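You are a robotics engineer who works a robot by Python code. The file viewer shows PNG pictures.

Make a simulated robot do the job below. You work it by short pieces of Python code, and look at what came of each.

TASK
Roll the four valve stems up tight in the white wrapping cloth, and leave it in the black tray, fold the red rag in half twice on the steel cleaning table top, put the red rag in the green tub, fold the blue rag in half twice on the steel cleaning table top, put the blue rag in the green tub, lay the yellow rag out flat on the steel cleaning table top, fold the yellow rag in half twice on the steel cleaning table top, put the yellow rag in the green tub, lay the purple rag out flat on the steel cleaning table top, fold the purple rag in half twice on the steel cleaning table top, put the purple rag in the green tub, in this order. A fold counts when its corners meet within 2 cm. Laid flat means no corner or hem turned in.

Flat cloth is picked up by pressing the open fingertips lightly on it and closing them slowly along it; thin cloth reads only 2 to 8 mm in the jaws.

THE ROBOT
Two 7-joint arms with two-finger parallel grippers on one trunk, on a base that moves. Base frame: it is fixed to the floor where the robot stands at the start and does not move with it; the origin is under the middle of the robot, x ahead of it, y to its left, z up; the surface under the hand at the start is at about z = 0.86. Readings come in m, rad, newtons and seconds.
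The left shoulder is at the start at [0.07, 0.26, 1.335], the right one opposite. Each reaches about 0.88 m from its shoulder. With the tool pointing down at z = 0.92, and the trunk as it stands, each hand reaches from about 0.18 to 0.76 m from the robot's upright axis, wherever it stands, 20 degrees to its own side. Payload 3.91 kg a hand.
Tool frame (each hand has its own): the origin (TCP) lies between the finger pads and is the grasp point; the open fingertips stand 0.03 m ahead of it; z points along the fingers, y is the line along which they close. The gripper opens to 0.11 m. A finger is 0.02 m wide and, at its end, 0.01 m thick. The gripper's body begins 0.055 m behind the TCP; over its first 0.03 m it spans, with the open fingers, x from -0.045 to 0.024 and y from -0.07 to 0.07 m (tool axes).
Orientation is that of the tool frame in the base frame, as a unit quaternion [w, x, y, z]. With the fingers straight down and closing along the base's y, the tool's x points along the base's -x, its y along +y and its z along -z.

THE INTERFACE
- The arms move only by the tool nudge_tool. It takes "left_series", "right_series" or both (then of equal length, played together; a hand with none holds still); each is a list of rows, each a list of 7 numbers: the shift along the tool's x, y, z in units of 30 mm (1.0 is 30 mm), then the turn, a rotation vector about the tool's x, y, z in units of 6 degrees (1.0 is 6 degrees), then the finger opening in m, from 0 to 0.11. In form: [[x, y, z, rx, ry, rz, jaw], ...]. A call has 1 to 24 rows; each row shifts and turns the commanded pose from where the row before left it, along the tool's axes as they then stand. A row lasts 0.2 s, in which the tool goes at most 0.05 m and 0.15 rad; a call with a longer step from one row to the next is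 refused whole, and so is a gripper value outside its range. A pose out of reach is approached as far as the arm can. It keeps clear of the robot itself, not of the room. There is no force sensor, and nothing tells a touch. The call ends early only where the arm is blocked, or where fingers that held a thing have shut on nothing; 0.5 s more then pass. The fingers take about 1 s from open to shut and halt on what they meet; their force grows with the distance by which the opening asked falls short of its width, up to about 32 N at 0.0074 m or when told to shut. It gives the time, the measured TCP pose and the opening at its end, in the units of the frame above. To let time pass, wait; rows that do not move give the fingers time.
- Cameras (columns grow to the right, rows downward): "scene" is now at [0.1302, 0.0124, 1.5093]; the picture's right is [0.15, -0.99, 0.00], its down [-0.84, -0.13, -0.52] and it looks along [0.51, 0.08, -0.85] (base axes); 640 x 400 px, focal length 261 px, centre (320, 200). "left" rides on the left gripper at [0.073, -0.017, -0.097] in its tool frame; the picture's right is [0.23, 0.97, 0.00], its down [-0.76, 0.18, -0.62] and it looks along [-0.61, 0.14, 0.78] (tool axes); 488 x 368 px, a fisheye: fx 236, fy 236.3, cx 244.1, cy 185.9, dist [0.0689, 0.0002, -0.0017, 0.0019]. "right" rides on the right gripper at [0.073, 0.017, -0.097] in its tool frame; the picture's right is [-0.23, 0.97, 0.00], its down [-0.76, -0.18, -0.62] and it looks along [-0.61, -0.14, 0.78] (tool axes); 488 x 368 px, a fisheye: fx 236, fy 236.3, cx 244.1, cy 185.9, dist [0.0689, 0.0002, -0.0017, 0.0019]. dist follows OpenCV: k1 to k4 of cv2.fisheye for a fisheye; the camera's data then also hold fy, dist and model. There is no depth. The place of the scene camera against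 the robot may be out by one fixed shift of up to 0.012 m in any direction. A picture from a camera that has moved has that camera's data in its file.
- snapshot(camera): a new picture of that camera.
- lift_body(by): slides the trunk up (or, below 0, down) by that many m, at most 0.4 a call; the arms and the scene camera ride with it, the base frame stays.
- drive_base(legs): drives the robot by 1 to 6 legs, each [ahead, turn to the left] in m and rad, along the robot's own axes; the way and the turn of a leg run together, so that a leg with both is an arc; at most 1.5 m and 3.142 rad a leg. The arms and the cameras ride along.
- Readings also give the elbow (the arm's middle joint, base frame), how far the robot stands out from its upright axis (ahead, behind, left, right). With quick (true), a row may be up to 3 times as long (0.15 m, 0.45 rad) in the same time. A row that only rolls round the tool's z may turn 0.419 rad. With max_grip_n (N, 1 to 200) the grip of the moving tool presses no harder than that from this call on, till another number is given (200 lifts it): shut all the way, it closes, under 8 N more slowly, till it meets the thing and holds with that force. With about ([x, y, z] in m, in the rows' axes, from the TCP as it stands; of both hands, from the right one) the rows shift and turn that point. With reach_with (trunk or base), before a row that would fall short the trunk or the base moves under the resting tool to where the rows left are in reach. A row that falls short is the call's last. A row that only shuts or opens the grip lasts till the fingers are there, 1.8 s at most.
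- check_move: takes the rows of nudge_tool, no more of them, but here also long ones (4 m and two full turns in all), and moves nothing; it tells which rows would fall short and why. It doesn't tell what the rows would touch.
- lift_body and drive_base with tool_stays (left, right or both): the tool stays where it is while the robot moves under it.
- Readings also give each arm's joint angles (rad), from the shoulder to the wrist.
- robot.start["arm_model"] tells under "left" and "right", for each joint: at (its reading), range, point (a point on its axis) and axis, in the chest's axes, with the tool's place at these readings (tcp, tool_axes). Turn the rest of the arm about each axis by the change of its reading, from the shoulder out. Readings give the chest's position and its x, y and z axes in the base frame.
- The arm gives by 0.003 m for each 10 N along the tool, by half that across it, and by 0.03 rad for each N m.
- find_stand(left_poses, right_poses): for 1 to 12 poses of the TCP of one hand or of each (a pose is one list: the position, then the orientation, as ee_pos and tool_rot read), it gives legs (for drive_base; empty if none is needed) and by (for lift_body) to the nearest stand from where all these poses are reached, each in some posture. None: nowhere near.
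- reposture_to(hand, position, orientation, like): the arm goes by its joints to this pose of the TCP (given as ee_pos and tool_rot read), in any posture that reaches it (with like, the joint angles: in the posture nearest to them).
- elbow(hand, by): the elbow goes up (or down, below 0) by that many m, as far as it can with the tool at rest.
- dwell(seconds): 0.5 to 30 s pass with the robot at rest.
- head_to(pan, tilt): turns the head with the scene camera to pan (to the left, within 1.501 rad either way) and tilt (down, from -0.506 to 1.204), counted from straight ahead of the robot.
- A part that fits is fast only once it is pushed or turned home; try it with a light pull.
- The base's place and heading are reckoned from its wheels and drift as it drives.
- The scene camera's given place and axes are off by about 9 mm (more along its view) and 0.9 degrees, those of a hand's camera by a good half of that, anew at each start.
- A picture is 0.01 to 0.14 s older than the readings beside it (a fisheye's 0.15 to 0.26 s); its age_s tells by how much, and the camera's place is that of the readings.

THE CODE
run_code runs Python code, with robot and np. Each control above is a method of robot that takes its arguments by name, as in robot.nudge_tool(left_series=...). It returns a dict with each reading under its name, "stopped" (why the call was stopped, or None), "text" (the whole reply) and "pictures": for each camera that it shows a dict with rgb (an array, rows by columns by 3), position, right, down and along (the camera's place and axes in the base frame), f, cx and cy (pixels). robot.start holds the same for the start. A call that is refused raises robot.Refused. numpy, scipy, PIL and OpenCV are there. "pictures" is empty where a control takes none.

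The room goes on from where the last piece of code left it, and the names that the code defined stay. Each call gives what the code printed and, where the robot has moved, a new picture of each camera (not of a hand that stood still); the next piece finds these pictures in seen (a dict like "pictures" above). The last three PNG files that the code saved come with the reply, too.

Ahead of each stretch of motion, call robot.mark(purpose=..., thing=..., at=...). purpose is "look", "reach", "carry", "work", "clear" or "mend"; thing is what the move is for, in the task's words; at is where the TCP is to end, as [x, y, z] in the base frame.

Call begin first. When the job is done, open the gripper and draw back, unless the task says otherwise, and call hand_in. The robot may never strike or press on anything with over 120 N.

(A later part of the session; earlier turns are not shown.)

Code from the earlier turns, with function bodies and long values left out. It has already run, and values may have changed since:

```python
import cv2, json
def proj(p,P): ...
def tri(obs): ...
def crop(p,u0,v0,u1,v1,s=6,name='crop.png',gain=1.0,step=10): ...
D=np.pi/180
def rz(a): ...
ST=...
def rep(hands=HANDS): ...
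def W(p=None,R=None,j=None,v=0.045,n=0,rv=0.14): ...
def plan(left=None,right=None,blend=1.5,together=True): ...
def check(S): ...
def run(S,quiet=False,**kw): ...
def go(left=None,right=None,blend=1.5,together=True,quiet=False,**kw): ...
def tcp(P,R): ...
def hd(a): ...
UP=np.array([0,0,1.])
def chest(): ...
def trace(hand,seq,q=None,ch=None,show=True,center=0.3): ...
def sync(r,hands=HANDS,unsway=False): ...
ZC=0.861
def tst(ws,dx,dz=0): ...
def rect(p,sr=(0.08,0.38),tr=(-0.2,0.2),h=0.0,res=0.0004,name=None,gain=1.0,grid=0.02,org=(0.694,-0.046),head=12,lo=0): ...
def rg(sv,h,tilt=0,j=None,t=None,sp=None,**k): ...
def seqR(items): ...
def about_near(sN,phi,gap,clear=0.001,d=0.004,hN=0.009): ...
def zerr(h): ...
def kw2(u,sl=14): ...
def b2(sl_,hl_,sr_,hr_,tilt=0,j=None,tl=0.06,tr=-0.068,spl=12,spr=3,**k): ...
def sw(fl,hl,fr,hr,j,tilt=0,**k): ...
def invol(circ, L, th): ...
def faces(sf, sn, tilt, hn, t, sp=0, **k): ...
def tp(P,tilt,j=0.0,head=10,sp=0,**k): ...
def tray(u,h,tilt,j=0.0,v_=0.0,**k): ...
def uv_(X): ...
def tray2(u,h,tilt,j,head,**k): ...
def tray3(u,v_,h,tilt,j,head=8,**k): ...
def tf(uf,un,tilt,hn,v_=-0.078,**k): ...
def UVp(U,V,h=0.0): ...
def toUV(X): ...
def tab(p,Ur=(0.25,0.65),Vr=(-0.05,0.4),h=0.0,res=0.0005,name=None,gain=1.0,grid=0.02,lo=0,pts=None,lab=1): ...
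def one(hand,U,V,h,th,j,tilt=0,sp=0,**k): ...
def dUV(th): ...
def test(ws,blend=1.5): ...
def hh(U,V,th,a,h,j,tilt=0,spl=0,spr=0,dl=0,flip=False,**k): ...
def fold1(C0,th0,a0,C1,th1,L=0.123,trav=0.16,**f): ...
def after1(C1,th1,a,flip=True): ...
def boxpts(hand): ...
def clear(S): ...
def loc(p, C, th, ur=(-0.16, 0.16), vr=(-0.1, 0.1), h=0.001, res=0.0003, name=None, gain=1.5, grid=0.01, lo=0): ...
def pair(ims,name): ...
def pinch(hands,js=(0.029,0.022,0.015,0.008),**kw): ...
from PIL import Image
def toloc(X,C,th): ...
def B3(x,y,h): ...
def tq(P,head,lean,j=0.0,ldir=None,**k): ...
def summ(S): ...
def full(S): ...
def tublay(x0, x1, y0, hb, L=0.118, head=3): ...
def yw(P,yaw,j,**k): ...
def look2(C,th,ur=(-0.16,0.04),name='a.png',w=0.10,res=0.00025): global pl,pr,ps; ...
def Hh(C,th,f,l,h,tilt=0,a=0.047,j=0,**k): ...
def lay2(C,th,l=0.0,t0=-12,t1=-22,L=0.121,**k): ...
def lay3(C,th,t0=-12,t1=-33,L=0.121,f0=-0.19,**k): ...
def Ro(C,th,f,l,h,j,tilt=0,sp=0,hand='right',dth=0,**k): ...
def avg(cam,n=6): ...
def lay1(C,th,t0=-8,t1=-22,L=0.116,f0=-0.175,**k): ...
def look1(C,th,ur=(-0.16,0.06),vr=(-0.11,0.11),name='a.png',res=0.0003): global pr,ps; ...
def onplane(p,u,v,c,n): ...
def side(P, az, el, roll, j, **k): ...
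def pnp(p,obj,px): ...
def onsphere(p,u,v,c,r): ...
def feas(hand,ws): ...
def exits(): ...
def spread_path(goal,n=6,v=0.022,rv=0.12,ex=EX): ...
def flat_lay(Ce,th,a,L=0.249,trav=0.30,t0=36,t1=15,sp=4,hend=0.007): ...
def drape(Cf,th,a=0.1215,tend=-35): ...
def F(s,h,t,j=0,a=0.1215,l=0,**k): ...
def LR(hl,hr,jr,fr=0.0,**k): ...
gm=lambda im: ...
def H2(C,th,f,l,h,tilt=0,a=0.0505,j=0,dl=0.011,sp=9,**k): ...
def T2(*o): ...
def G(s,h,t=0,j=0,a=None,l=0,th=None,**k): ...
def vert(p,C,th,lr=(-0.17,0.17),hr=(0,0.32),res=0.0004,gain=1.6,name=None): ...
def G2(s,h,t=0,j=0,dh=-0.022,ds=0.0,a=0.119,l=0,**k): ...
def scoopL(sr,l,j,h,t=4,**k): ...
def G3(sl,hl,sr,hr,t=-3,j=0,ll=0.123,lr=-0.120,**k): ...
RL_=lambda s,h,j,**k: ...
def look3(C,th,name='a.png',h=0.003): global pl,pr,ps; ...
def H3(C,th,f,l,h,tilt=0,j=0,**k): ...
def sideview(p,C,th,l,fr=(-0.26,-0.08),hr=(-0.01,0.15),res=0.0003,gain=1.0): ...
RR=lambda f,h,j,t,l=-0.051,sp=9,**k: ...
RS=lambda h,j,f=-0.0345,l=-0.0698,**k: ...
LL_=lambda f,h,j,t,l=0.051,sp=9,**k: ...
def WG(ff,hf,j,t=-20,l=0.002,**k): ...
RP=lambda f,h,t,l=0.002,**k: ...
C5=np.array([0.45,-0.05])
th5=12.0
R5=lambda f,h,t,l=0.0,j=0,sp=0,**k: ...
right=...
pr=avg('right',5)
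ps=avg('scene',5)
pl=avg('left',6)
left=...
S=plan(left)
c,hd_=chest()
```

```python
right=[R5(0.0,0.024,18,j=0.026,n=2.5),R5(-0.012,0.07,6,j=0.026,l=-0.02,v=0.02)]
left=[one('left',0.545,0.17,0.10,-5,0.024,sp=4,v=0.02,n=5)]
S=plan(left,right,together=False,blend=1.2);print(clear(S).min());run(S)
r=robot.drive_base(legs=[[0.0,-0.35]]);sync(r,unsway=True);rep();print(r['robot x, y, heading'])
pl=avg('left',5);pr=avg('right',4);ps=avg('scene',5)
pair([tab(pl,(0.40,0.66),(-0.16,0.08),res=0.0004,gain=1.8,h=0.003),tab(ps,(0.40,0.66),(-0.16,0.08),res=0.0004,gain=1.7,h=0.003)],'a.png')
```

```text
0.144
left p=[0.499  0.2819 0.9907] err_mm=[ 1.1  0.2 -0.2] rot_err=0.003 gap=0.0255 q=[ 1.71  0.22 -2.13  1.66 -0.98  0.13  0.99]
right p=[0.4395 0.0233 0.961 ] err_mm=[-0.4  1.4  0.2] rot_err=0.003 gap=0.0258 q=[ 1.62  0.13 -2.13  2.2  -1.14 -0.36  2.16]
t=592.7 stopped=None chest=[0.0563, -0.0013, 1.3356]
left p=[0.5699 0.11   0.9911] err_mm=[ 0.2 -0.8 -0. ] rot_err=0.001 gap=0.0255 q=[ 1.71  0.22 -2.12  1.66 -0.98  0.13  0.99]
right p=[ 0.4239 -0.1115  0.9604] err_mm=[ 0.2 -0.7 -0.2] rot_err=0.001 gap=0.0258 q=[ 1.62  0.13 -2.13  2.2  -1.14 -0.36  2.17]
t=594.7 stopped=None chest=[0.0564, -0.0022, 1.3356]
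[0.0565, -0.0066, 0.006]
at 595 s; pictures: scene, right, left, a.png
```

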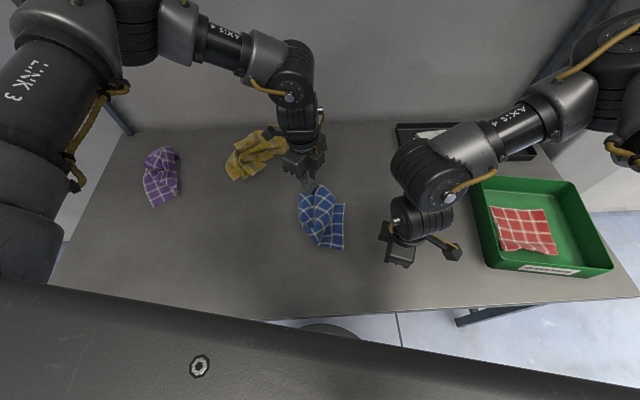

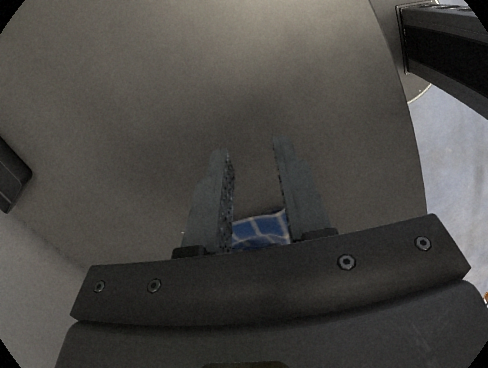

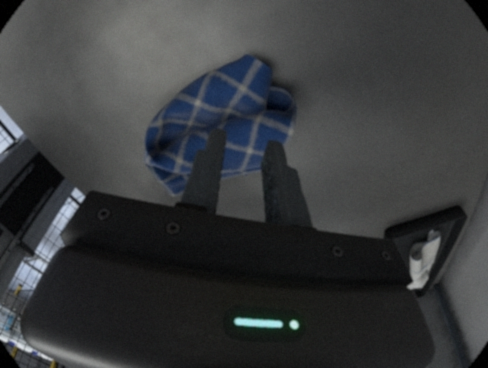

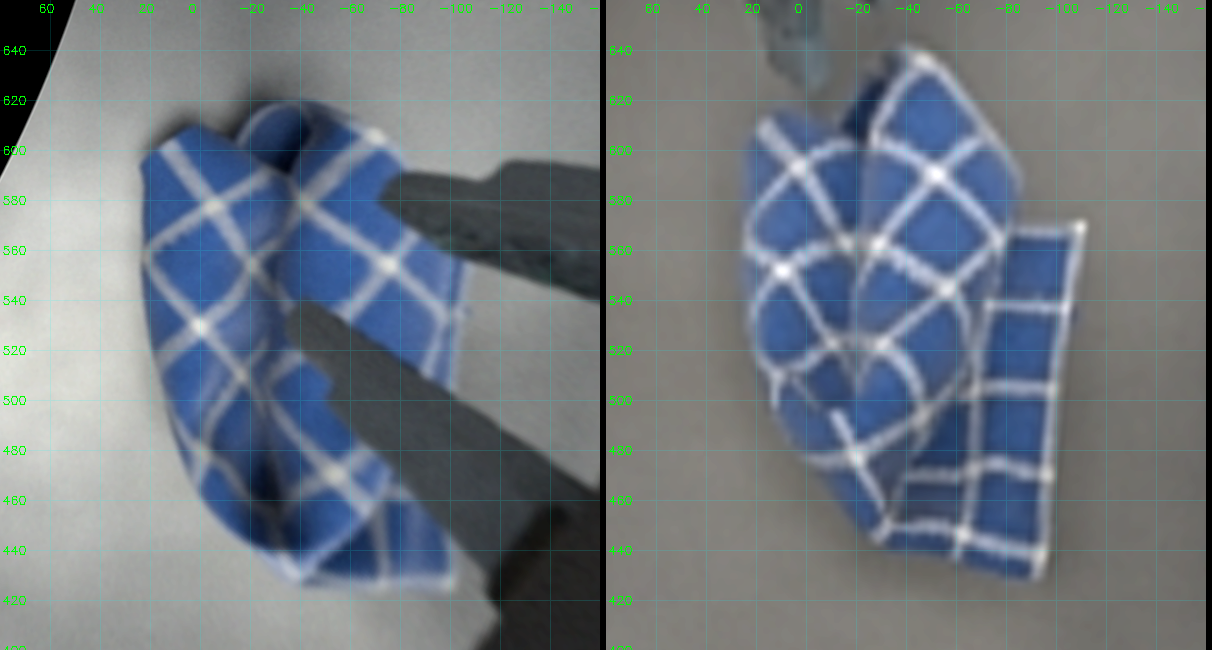

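```python
left=[one('left',0.575,-0.07,0.085,-58,0.023,sp=2,v=0.03),one('left',0.56,-0.108,0.055,-82,0.023,sp=0,v=0.025),one('left',0.557,-0.106,0.03,-88,0.023,sp=0,v=0.02)]
S=plan(left,blend=1.2);full(S);print(clear(S).min())
robot.mark(purpose='mend',thing='blue rag',at=list(left[-1]['p']))
run(S)
pl=avg('left',6);ps=avg('scene',5)
pair([tab(pl,(0.48,0.62),(-0.15,-0.03),res=0.0002,gain=1.8,h=0.003,grid=0.01,lab=2),gm(crop(pl,130,70,330,220,s=4.5,name=None,step=20))],'a.png')
```

```text
left 10 min [ 1.49 -0.06 -2.06  1.34 -1.11  0.02 -0.13] max [ 1.67  0.22 -2.03  1.64 -1.05  0.13  0.91] step 0.13 err 0.0000
every row is in reach
0.038
left p=[0.567  0.0119 0.9208] err_mm=[ 0.1 -0.2 -0.2] rot_err=0.004 gap=0.0224 q=[ 1.58 -0.11 -2.23  1.38 -0.92  0.13 -0.01]
t=597.2 stopped=None chest=[0.0562, -0.0015, 1.3372]
at 597 s; pictures: scene, left, a.png
```

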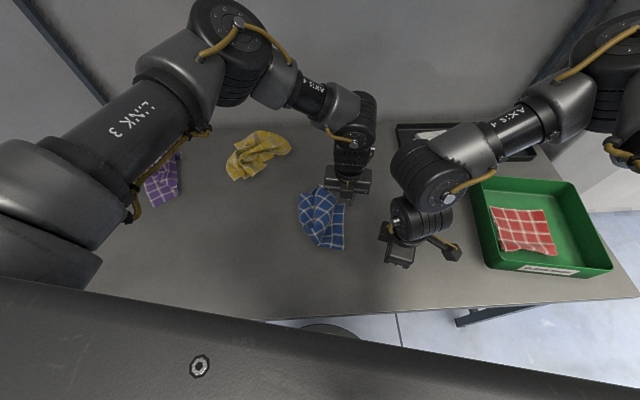

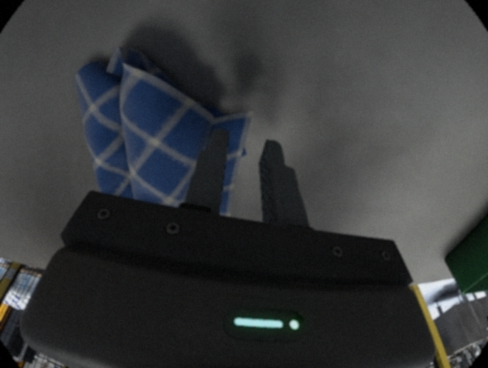

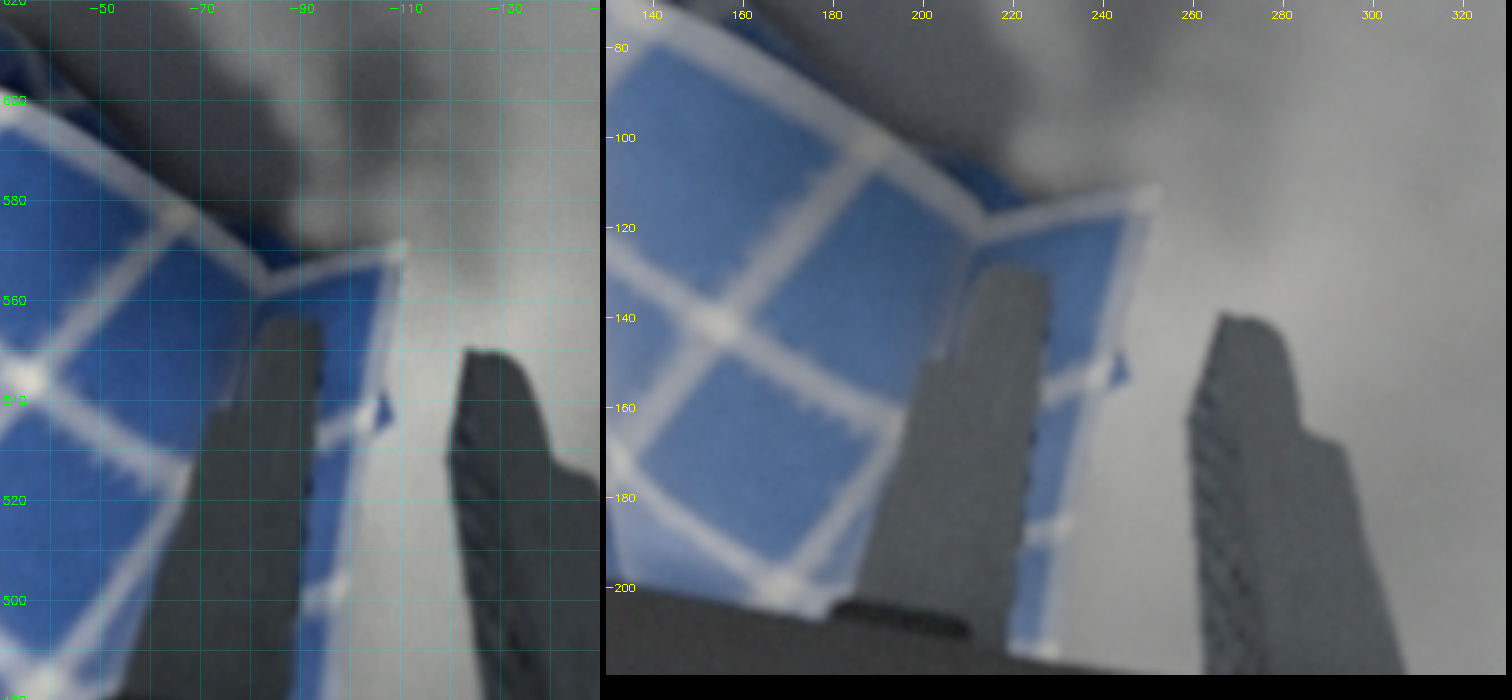

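```python
def scoop(hand,Pin,out,j,h,yaw_th,**k):
    # Pin: UV of the inner finger's face; out: heading from the inner toward the outer finger
    c=np.array(Pin)+j/2*dUV(out);return one(hand,*c,h,yaw_th,j,**k)
Pin=(0.561,-0.093)
S=plan([scoop('left',Pin,-88,0.023,0.012,-88,v=0.012),scoop('left',Pin,-88,0.023,-0.0005,-88,v=0.007)],blend=1.0);run(S)
p0=avg('left',3)
run({'left':[(w['p'],w['R'],w['j']) for w in [scoop('left',Pin,-88,j,-0.0005,-88) for j in (0.018,0.013,0.008)]]})
p1=avg('left',3)
w=scoop('left',Pin,-88,0.003,-0.0002,-88);run({'left':[(w['p'],w['R'],0.0)]});pinch(['left'],js=())
p2=avg('left',3)
pair([gm(crop(q,195,95,305,195,s=5,name=None)) for q in(p0,p1,p2)],'a.png')
```

```text
left p=[0.5686 0.014  0.8934] err_mm=[ 0.1 -0.2  2.9] rot_err=0.005 gap=0.0228 q=[ 1.51 -0.11 -2.21  1.3  -0.95  0.09 -0.08]
t=598.5 stopped=None chest=[0.0553, -0.0014, 1.3351]
left p=[0.5686 0.0209 0.8933] err_mm=[ 0.4 -0.8  2.8] rot_err=0.004 gap=0.0075 q=[ 1.51 -0.09 -2.21  1.32 -0.94  0.09 -0.09]
t=599.7 stopped=None chest=[0.0555, -0.0016, 1.335]
left p=[0.5686 0.0235 0.8934] err_mm=[ 0.5 -0.7  2.6] rot_err=0.002 gap=0.0020 q=[ 1.51 -0.09 -2.21  1.33 -0.94  0.09 -0.08]
t=600.4 stopped=None chest=[0.0557, -0.0014, 1.3349]
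left p=[0.5686 0.0235 0.8934] err_mm=[ 0.5 -0.7  2.6] rot_err=0.002 gap=0.0020 q=[ 1.51 -0.09 -2.21  1.33 -0.94  0.09 -0.08]
t=600.9 stopped=None chest=[0.0557, -0.0015, 1.335]
at 601 s; pictures: scene, left, a.png
```

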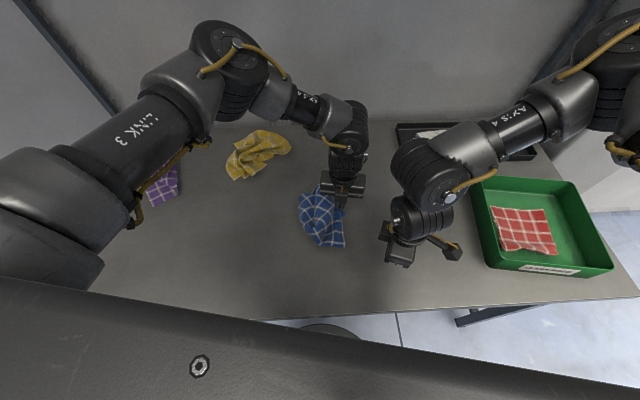

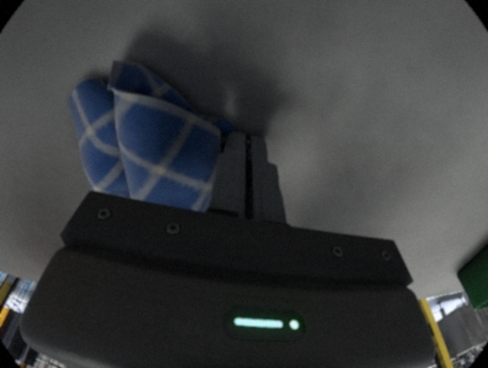

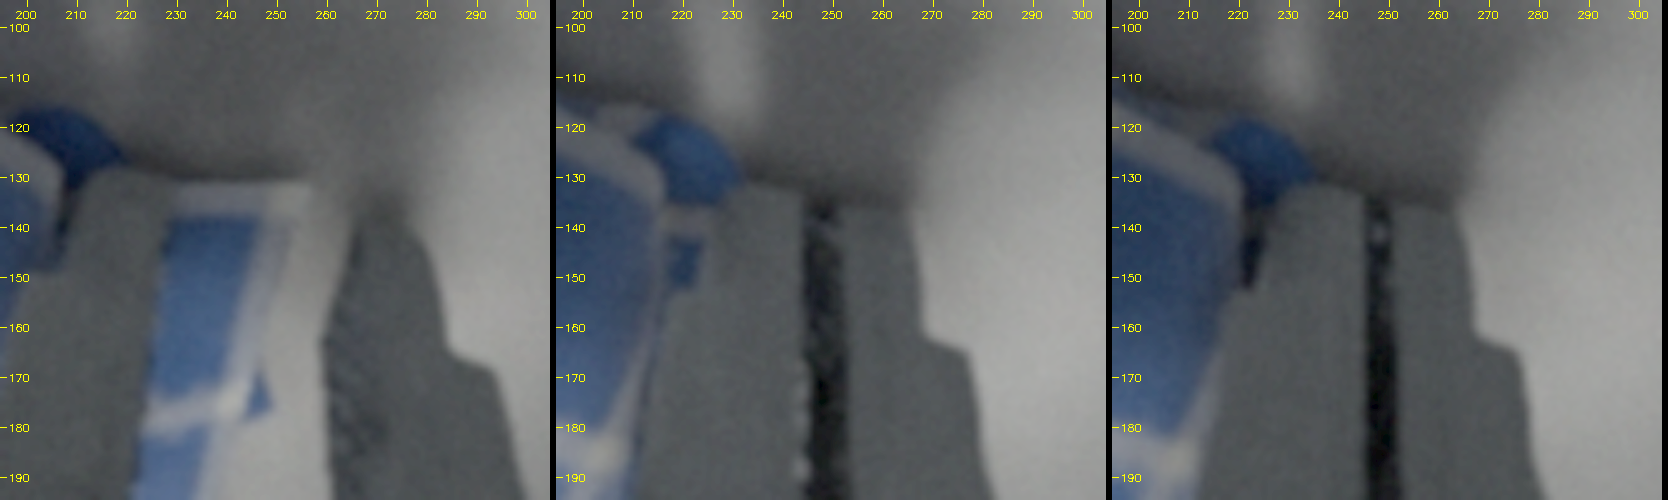

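```python
left=[one('left',0.557,-0.09,0.015,-86,0,v=0.01),one('left',0.525,-0.055,0.075,-55,0,v=0.022),one('left',0.485,0.015,0.10,-10,0,sp=3,v=0.022)]
right=[one('right',0.41,-0.22,0.075,5,0.023,tilt=3),one('right',0.46,-0.20,0.075,25,0.023,tilt=0),one('right',0.51,-0.14,0.06,55,0.023,sp=2)]
S=plan(left,right,blend=1.2);full(S);print(clear(S));run(S)
pr=avg('right',5);ps=avg('scene',5);pl=avg('left',3)
pair([tab(pr,(0.40,0.64),(-0.16,0.08),res=0.00035,gain=1.8,h=0.002),tab(ps,(0.40,0.64),(-0.16,0.08),res=0.00035,gain=1.7,h=0.002)],'a.png')
```

```text
left 13 min [ 1.43 -0.03 -2.06  1.3  -1.11 -0.11 -0.17] max [ 1.68  0.28 -2.01  2.06 -1.07 -0.01  1.54] step 0.19 err 0.0000
right 13 min [ 1.58  0.03 -2.15  1.61 -1.1  -0.34  0.62] max [ 1.64  0.24 -2.04  2.19 -1.08  0.02  2.07] step 0.22 err 0.0000
every row is in reach
[0.06  0.052 0.038 0.02  0.012 0.01  0.008 0.012 0.013 0.006 0.005 0.013 0.017]
left p=[0.4715 0.1163 0.991 ] err_mm=[-0.1 -0.8  0. ] rot_err=0.005 gap=0.0020 q=[ 1.57  0.31 -1.92  2.04 -1.2  -0.15  1.51]
right p=[ 0.5292 -0.0318  0.9509] err_mm=[ 0.4 -0.3 -0.1] rot_err=0.006 gap=0.0228 q=[ 1.62 -0.   -2.15  1.61 -0.97  0.05  0.66]
t=604.0 stopped=None chest=[0.0564, -0.0015, 1.3432]
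at 604 s; pictures: scene, right, left, a.png
```

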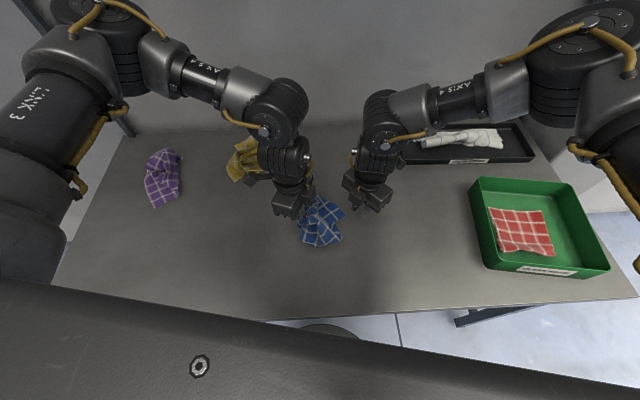

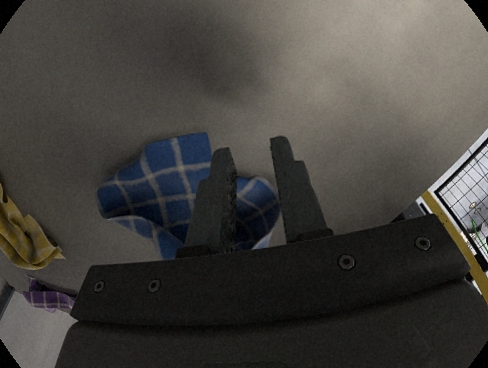

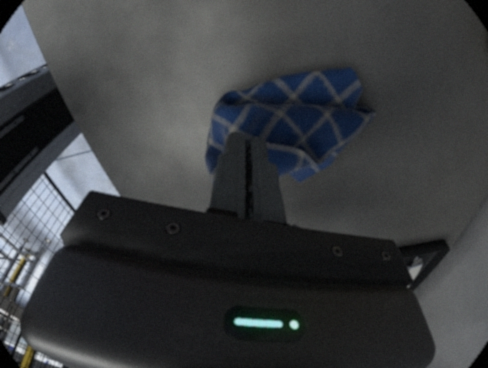

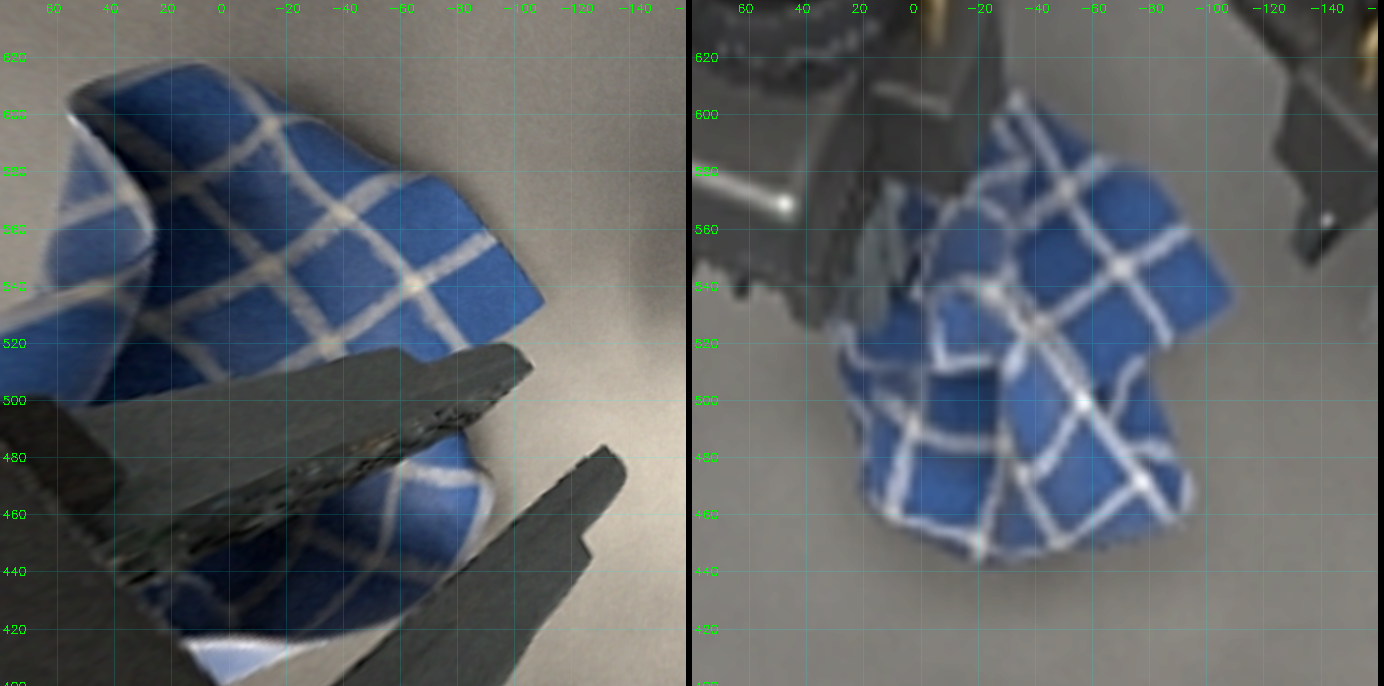

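```python
pr=avg('right',8);ps=avg('scene',10)
Image.fromarray(gm(crop(ps,285,180,355,255,s=13,name=None,step=10))).save('a.png')
Image.fromarray(gm(crop(pr,90,120,300,270,s=6,name=None,step=10))).save('b.png')
pl=avg('left',6);Image.fromarray(gm(crop(pl,195,55,385,195,s=6,name=None,step=10))).save('h.png')
```

```text
at 604 s; pictures: a.png, b.png, h.png
```

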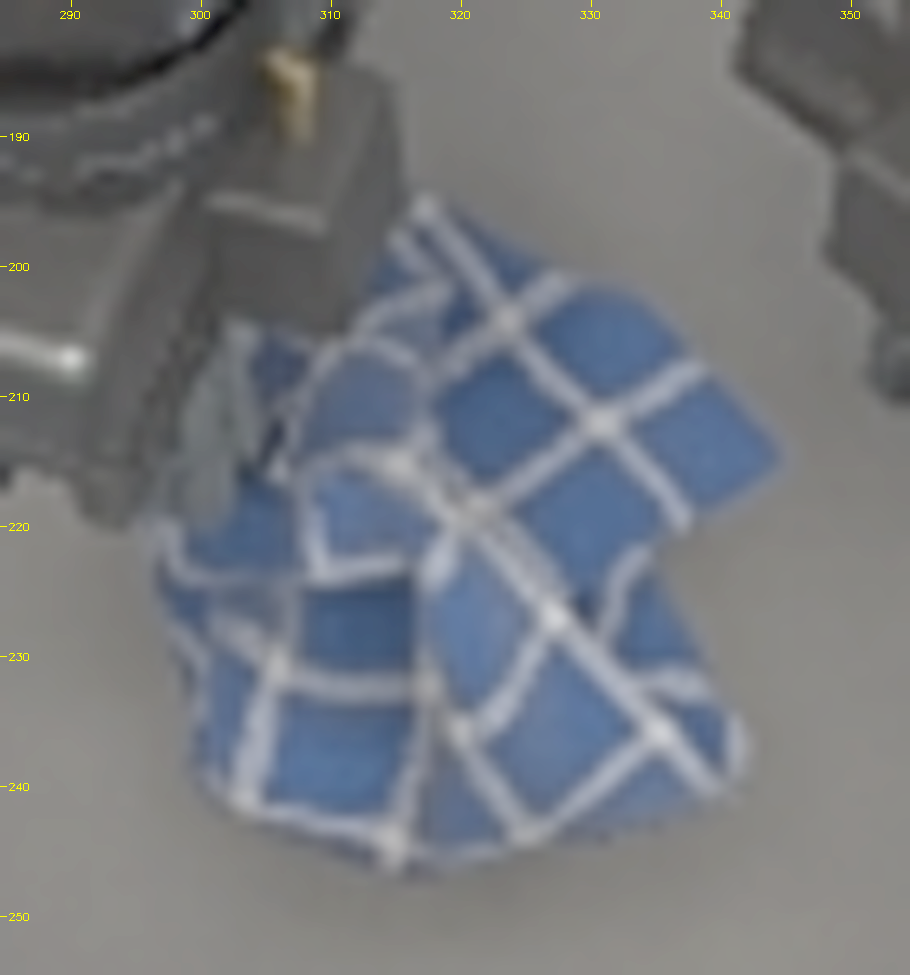

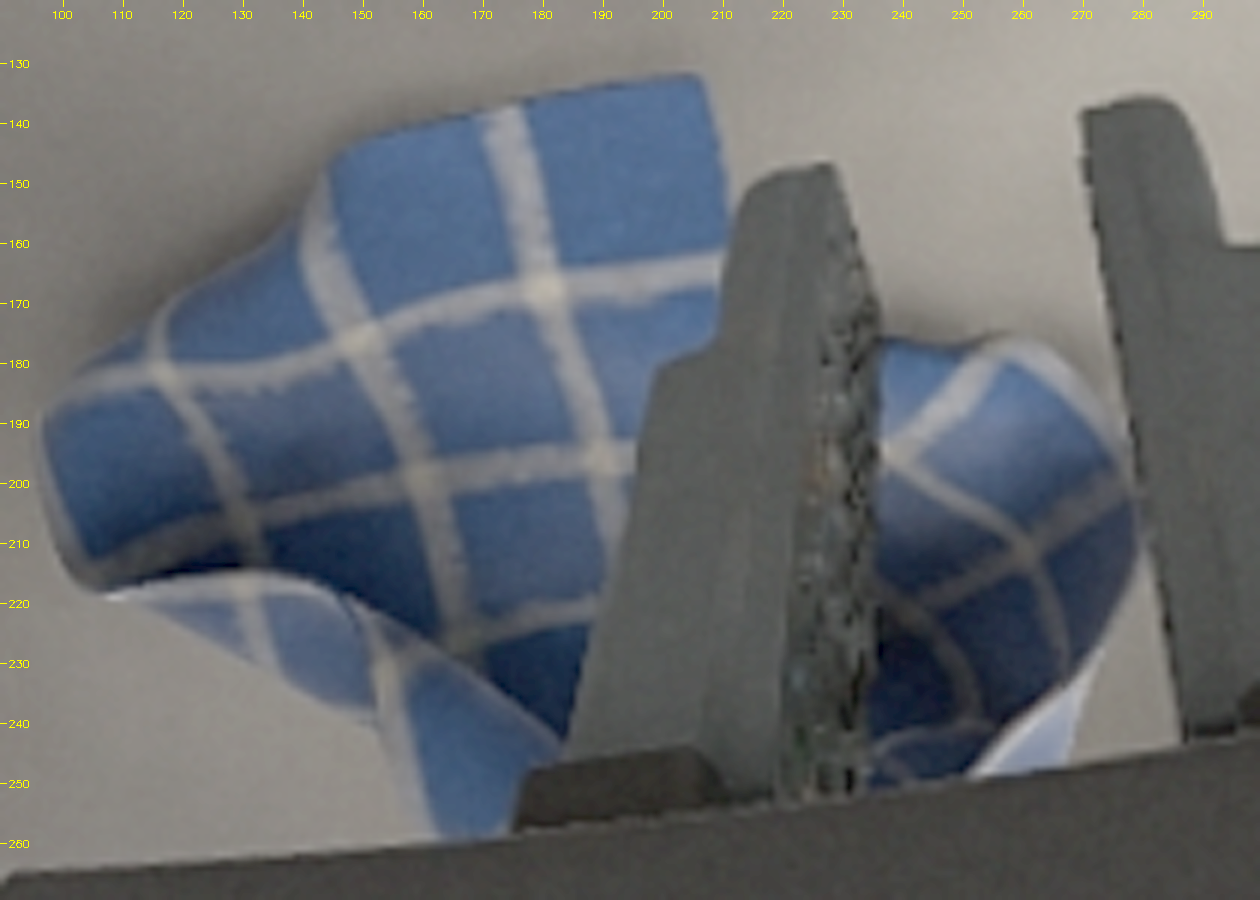

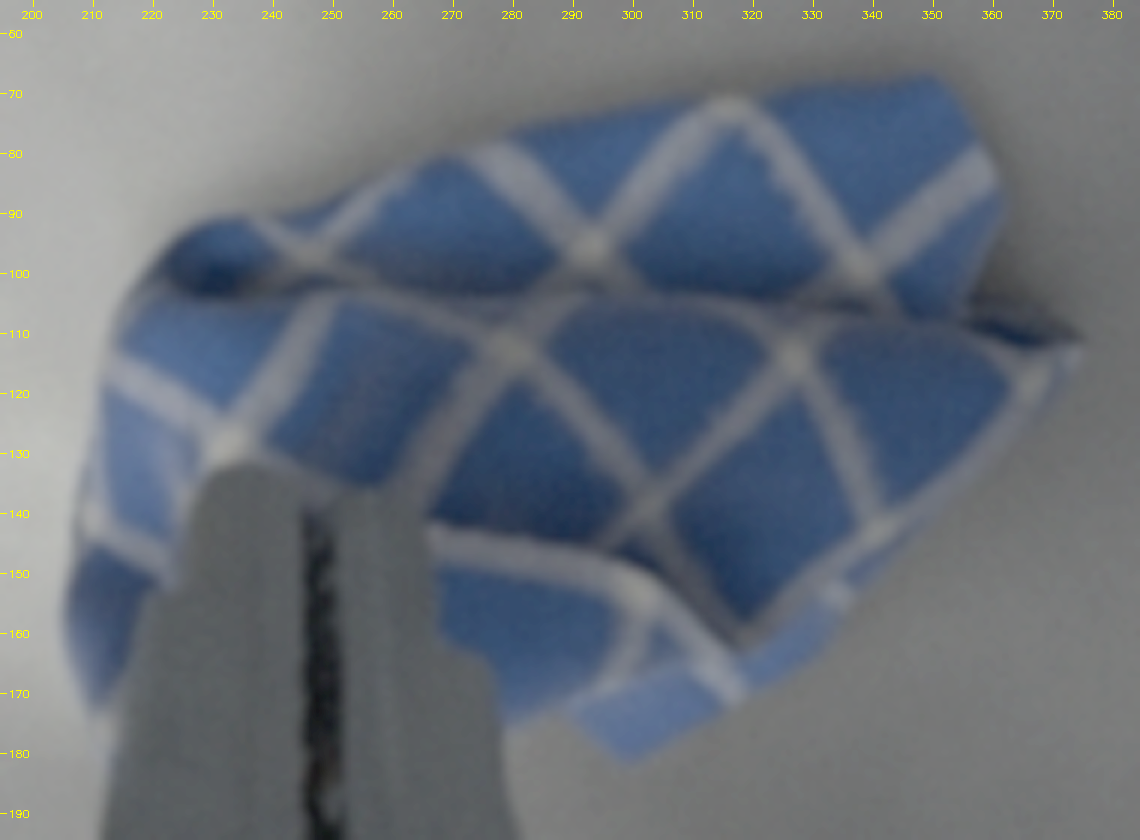

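```python
left=[one('left',0.475,0.03,0.16,-10,0,sp=3,v=0.022),one('left',0.47,0.06,0.205,-10,0,sp=3,v=0.02)]
S=plan(left,blend=1.2);full(S);print(clear(S));run(S)
pr=avg('right',6);ps=avg('scene',8);pl=avg('left',4)
Image.fromarray(gm(crop(ps,255,160,365,260,s=9,name=None,step=10))).save('a.png')
pair([gm(crop(pr,90,120,300,270,s=4,name=None,step=20)),gm(crop(pl,180,30,360,195,s=4,name=None,step=20))],'h.png')
```

```text
left 7 min [ 1.68  0.29 -2.05  2.07 -1.08 -0.12  1.55] max [ 1.95  0.4  -2.04  2.31 -1.06  0.06  1.66] step 0.06 err 0.0000
every row is in reach
[0.025 0.044 0.059 0.067 0.078 0.088 0.093]
left p=[0.4478 0.1579 1.0956] err_mm=[ 0.3 -0.1 -0.4] rot_err=0.003 gap=0.0020 q=[ 1.86  0.44 -1.86  2.31 -1.23  0.08  1.67]
t=606.1 stopped=None chest=[0.0565, -0.001, 1.3347]
at 607 s; pictures: scene, left, a.png, h.png
```

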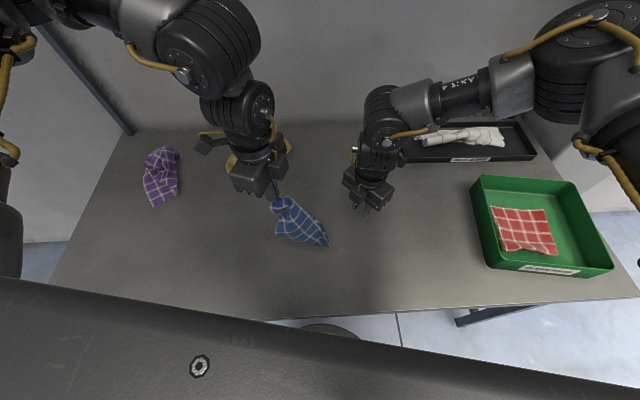

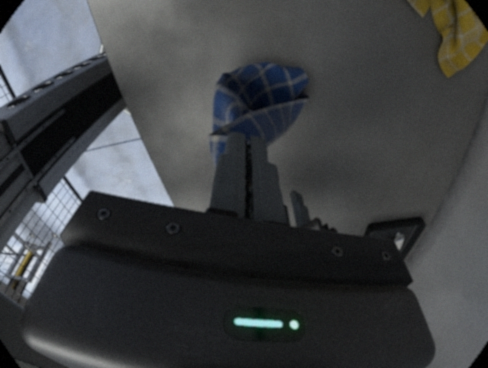

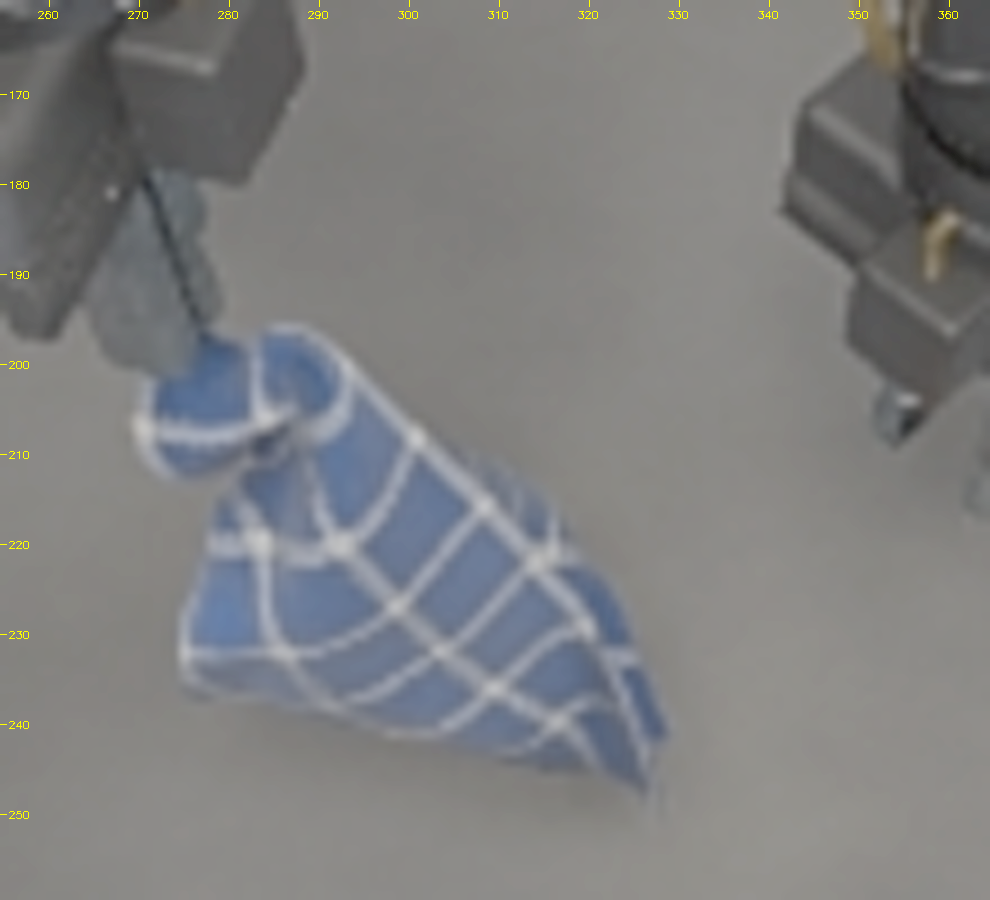

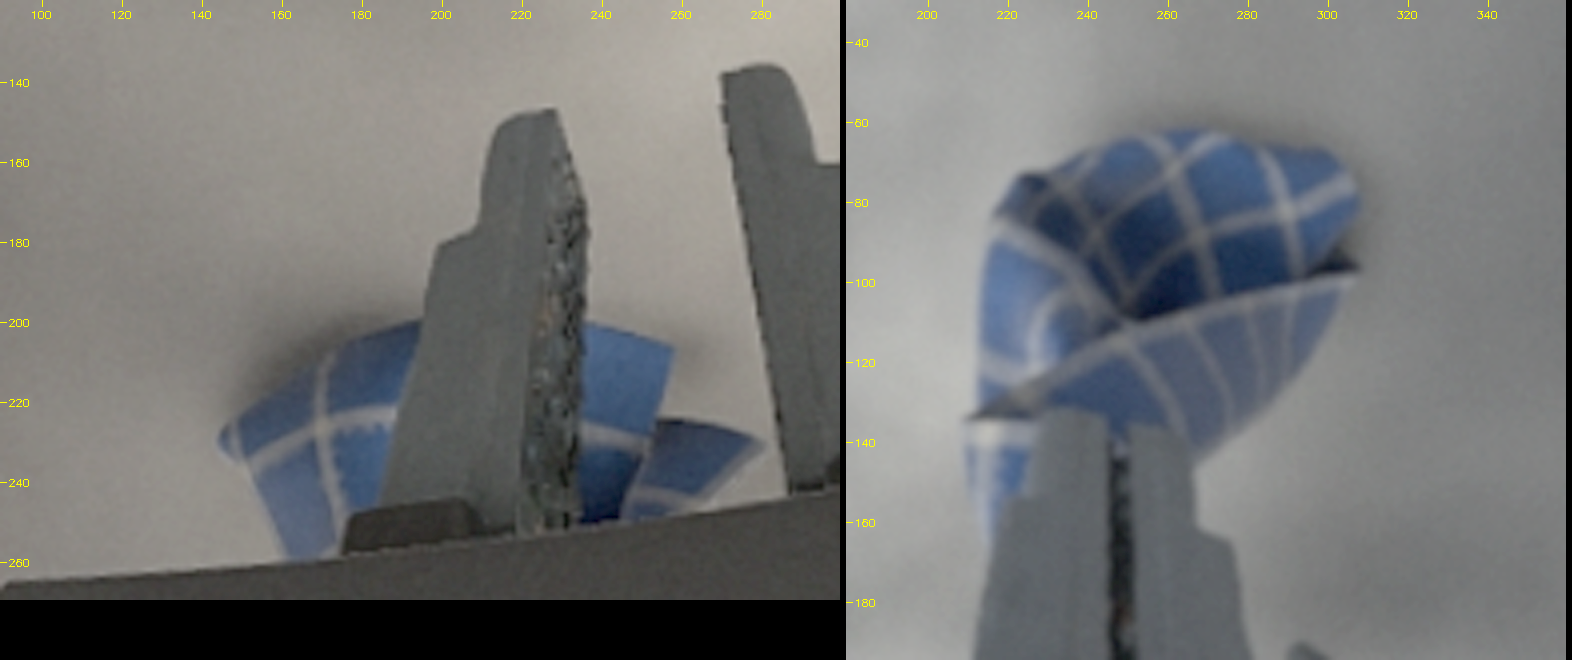

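```python
Image.fromarray(gm(crop(pr,225,190,295,260,s=12,name=None,step=10))).save('h.png')
Image.fromarray(gm(crop(ps,300,210,340,256,s=20,name=None,step=5))).save('a.png')
print('LR',T2((pr,281,231),(ps,325.3,250)))
print('TR',T2((pr,258.5,206.5),(ps,326,241.5)))
print('LR e1',T2((pr,265,246),(ps,322.5,241)))
print(np.round(toUV(pr['position']),3),np.round(toUV(ps['position']),3))
```

```text
LR (array([ 0.4204, -0.0482,  0.0207]), [np.float64(0.0027), np.float64(0.0027)])
TR (array([ 0.4509, -0.0523,  0.0015]), [np.float64(0.0031), np.float64(0.0031)])
LR e1 (array([ 0.4372, -0.0411,  0.0409]), [np.float64(0.0018), np.float64(0.0018)])
[ 0.553 -0.205  0.179] [ 0.184 -0.025  0.651]
at 607 s; pictures: h.png, a.png
```

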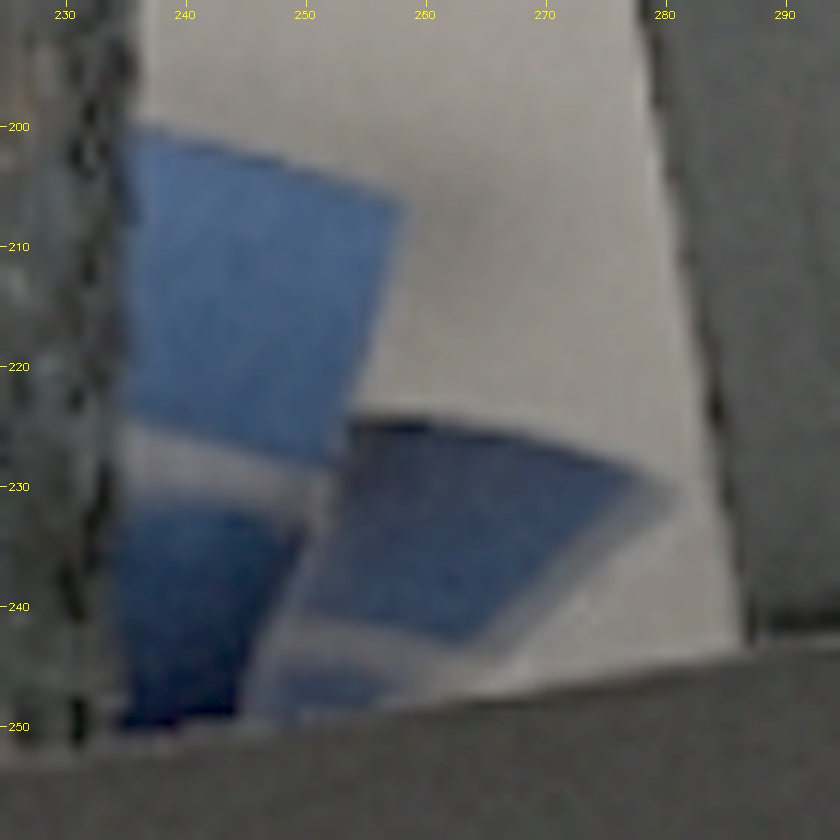

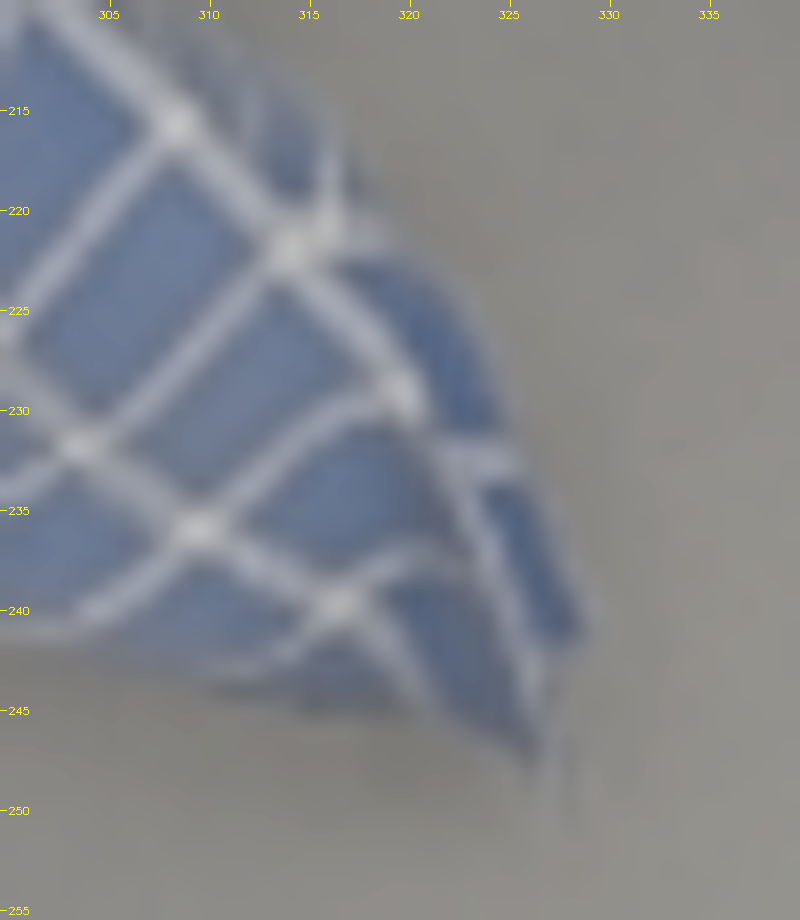

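```python
A_=tri([(pr,280.5,230.5),(ps,327.5,251)]);B_=tri([(pr,266,246),(ps,324.3,238.3)]);C_=tri([(pr,252.5,224),(ps,321.3,245.5)]);D_=tri([(pr,250,243),(ps,316.5,239.5)])
for n,t in zip('ABCD',(A_,B_,C_,D_)): print(n,np.round(toUV(t[0]),4),t[1])
print('TR',T2((pr,258.5,206.5),(ps,329,241.5)))
e=B_[0]-A_[0];g=C_[0]-A_[0];n=np.cross(e,g);n/=np.linalg.norm(n);U_=lambda v:np.round([v@hd(12),v@hd(102),v[2]],3)
print(np.linalg.norm(e),np.linalg.norm(g),U_(e/np.linalg.norm(e)),U_(g/np.linalg.norm(g)),U_(n))
```

```text
A [ 0.4198 -0.0513  0.0204] [np.float64(0.0004), np.float64(0.0004)]
B [ 0.4412 -0.0466  0.0461] [np.float64(0.0029), np.float64(0.0029)]
C [ 0.4424 -0.0351  0.007 ] [np.float64(0.0026), np.float64(0.0026)]
D [ 0.4461 -0.0263  0.0308] [np.float64(0.002), np.float64(0.002)]
TR (array([ 0.4514, -0.0579,  0.0049]), [np.float64(0.0001), np.float64(0.0001)])
0.03385380251480954 0.030863657338820814 [0.634 0.139 0.761] [ 0.733  0.525 -0.433] [-0.47   0.851  0.236]
at 607 s; pictures: none, as the robot has not moved
```

```python
A3=A_[0];e_=e/np.linalg.norm(e);g_=g/np.linalg.norm(g)
Pg=A3+0.011*e_+0.017*g_;print(np.round(toUV(Pg),4))
def gripR(P,z,n,j,up=True,**k):
    z=z/np.linalg.norm(z);y=n-z*(n@z);y/=np.linalg.norm(y);x=np.cross(y,z)
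    if (x[2]<0)==up: x,y=-x,-y
    R=np.stack([x,y,z],1);return W(tcp(P,R),R,j,**k)
for ang in (0,15,25,35,45):
    z=np.cos(ang*D)*g_-np.sin(ang*D)*e_
    for up in (True,):
        w=gripR(Pg,z,n,0.02,up);w0=gripR(Pg-0.04*z+UP*0.02,z,n,0.02,up)
        S=plan(right=[w0,w]);o=trace('right',S['right'],show=False)
        low=(w['p']+boxpts('right')@w['R'].T)[:,2].min()-ZC
        print(ang,U_(z),len(S['right']),np.round(o[-1],2),'low %.3f'%low,clear(S).min(),check(S)[:110].replace('\n',' '))
```

```text
[ 0.4392 -0.0408  0.0214]
0 [ 0.733  0.525 -0.433] 15 [ 1.19 -0.29 -2.55  1.95 -1.45 -1.8   0.75  0.05  0.03] low 0.003 0.092 right hand would fall short: row 10 (row 10: joint 3 at its end (1 is at the shoulder); short by 0.006 m and 0
15 [ 0.544  0.471 -0.615] 14 [ 0.48  0.43 -1.42  2.05 -0.04 -0.96 -2.09  0.05  0.  ] low 0.007 0.092 every row is in reach
25 [ 0.396  0.417 -0.714] 13 [ 0.8   0.35 -1.52  2.03 -0.7  -0.97 -1.29  0.13  0.  ] low 0.008 0.091 every row is in reach
35 [ 0.237  0.35  -0.791] 13 [ 1.13  0.21 -1.76  1.95 -0.93 -0.71 -0.79  0.08  0.  ] low 0.010 0.091 every row is in reach
45 [ 0.07   0.273 -0.844] 13 [ 1.29  0.09 -1.86  1.82 -0.99 -0.39 -0.65  0.05  0.  ] low 0.012 0.078 every row is in reach
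at 607 s; pictures: scene
```

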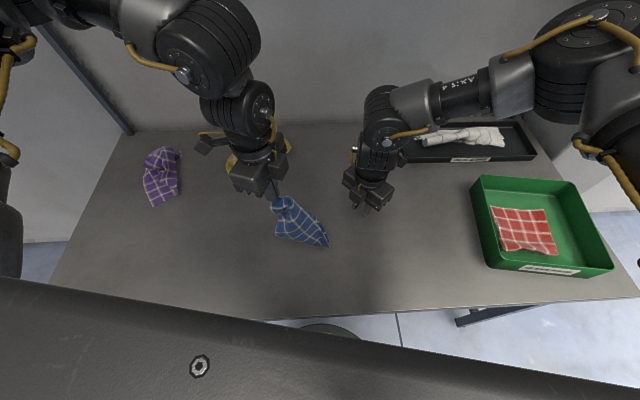

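```python
ang=22;zg=np.cos(ang*D)*g_-np.sin(ang*D)*e_;zg/=np.linalg.norm(zg)
Pg=A3+0.012*e_+0.015*g_
wpre=gripR(Pg-0.038*zg,zg,n,0.022,v=0.02)
right=[gripR(Pg-0.06*zg-0.04*n+UP*0.01,zg*0.7-UP*0.3,n,0.022,v=0.035),wpre]
S=plan(right=right,blend=1.3);full(S);print(clear(S).min());print(np.round([toUV(s[0]+0.03*s[1][:,2]) for s in S['right']],3))
```

```text
right 14 min [ 0.79  0.04 -2.05  1.65 -1.07 -1.05 -1.3 ] max [ 1.58  0.43 -1.51  2.21 -0.67 -0.01  0.6 ] step 0.33 err 0.0000
every row is in reach
0.092
[[ 0.507 -0.139  0.06 ]
 [ 0.5   -0.136  0.061]
 [ 0.492 -0.133  0.061]
 [ 0.485 -0.13   0.062]
 [ 0.477 -0.126  0.063]
 [ 0.469 -0.123  0.063]
 [ 0.461 -0.119  0.064]
 [ 0.453 -0.115  0.065]
 [ 0.444 -0.111  0.066]
 [ 0.436 -0.107  0.067]
 [ 0.429 -0.1    0.066]
 [ 0.425 -0.083  0.06 ]
 [ 0.422 -0.067  0.054]
 [ 0.42  -0.06   0.051]]
at 607 s; pictures: scene
```

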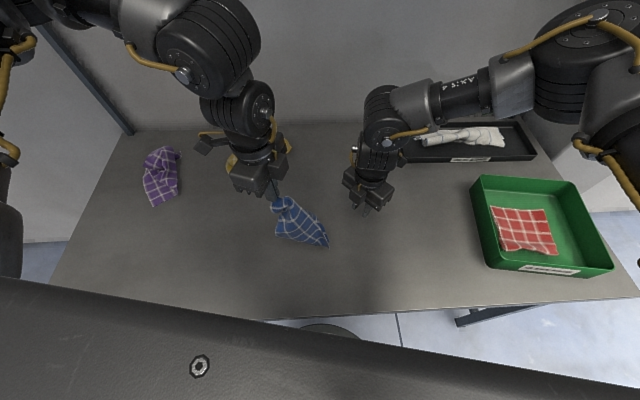

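```python
run(S)
pr2=avg('right',6)
im=gm(crop(pr2,180,40,320,200,s=6,name=None,step=10))
for nm,X in dict(A=A3,B=B_[0],C=C_[0],G=Pg).items():
    u,v=proj(pr2,X);c=(int((u-180+.5)*6),int((v-40+.5)*6));cv2.circle(im,c,5,(255,0,0),1);cv2.putText(im,nm,c,0,0.5,(255,255,0),1)
Image.fromarray(im).save('a.png')
```

```text
right p=[0.4125 0.0121 0.9347] err_mm=[ 0.2 -0.2  0.2] rot_err=0.003 gap=0.0228 q=[ 1.26  0.29 -2.17  2.19 -0.18 -1.03 -1.09]
t=610.1 stopped=None chest=[0.0564, -0.0011, 1.3351]
at 610 s; pictures: scene, right, a.png
```

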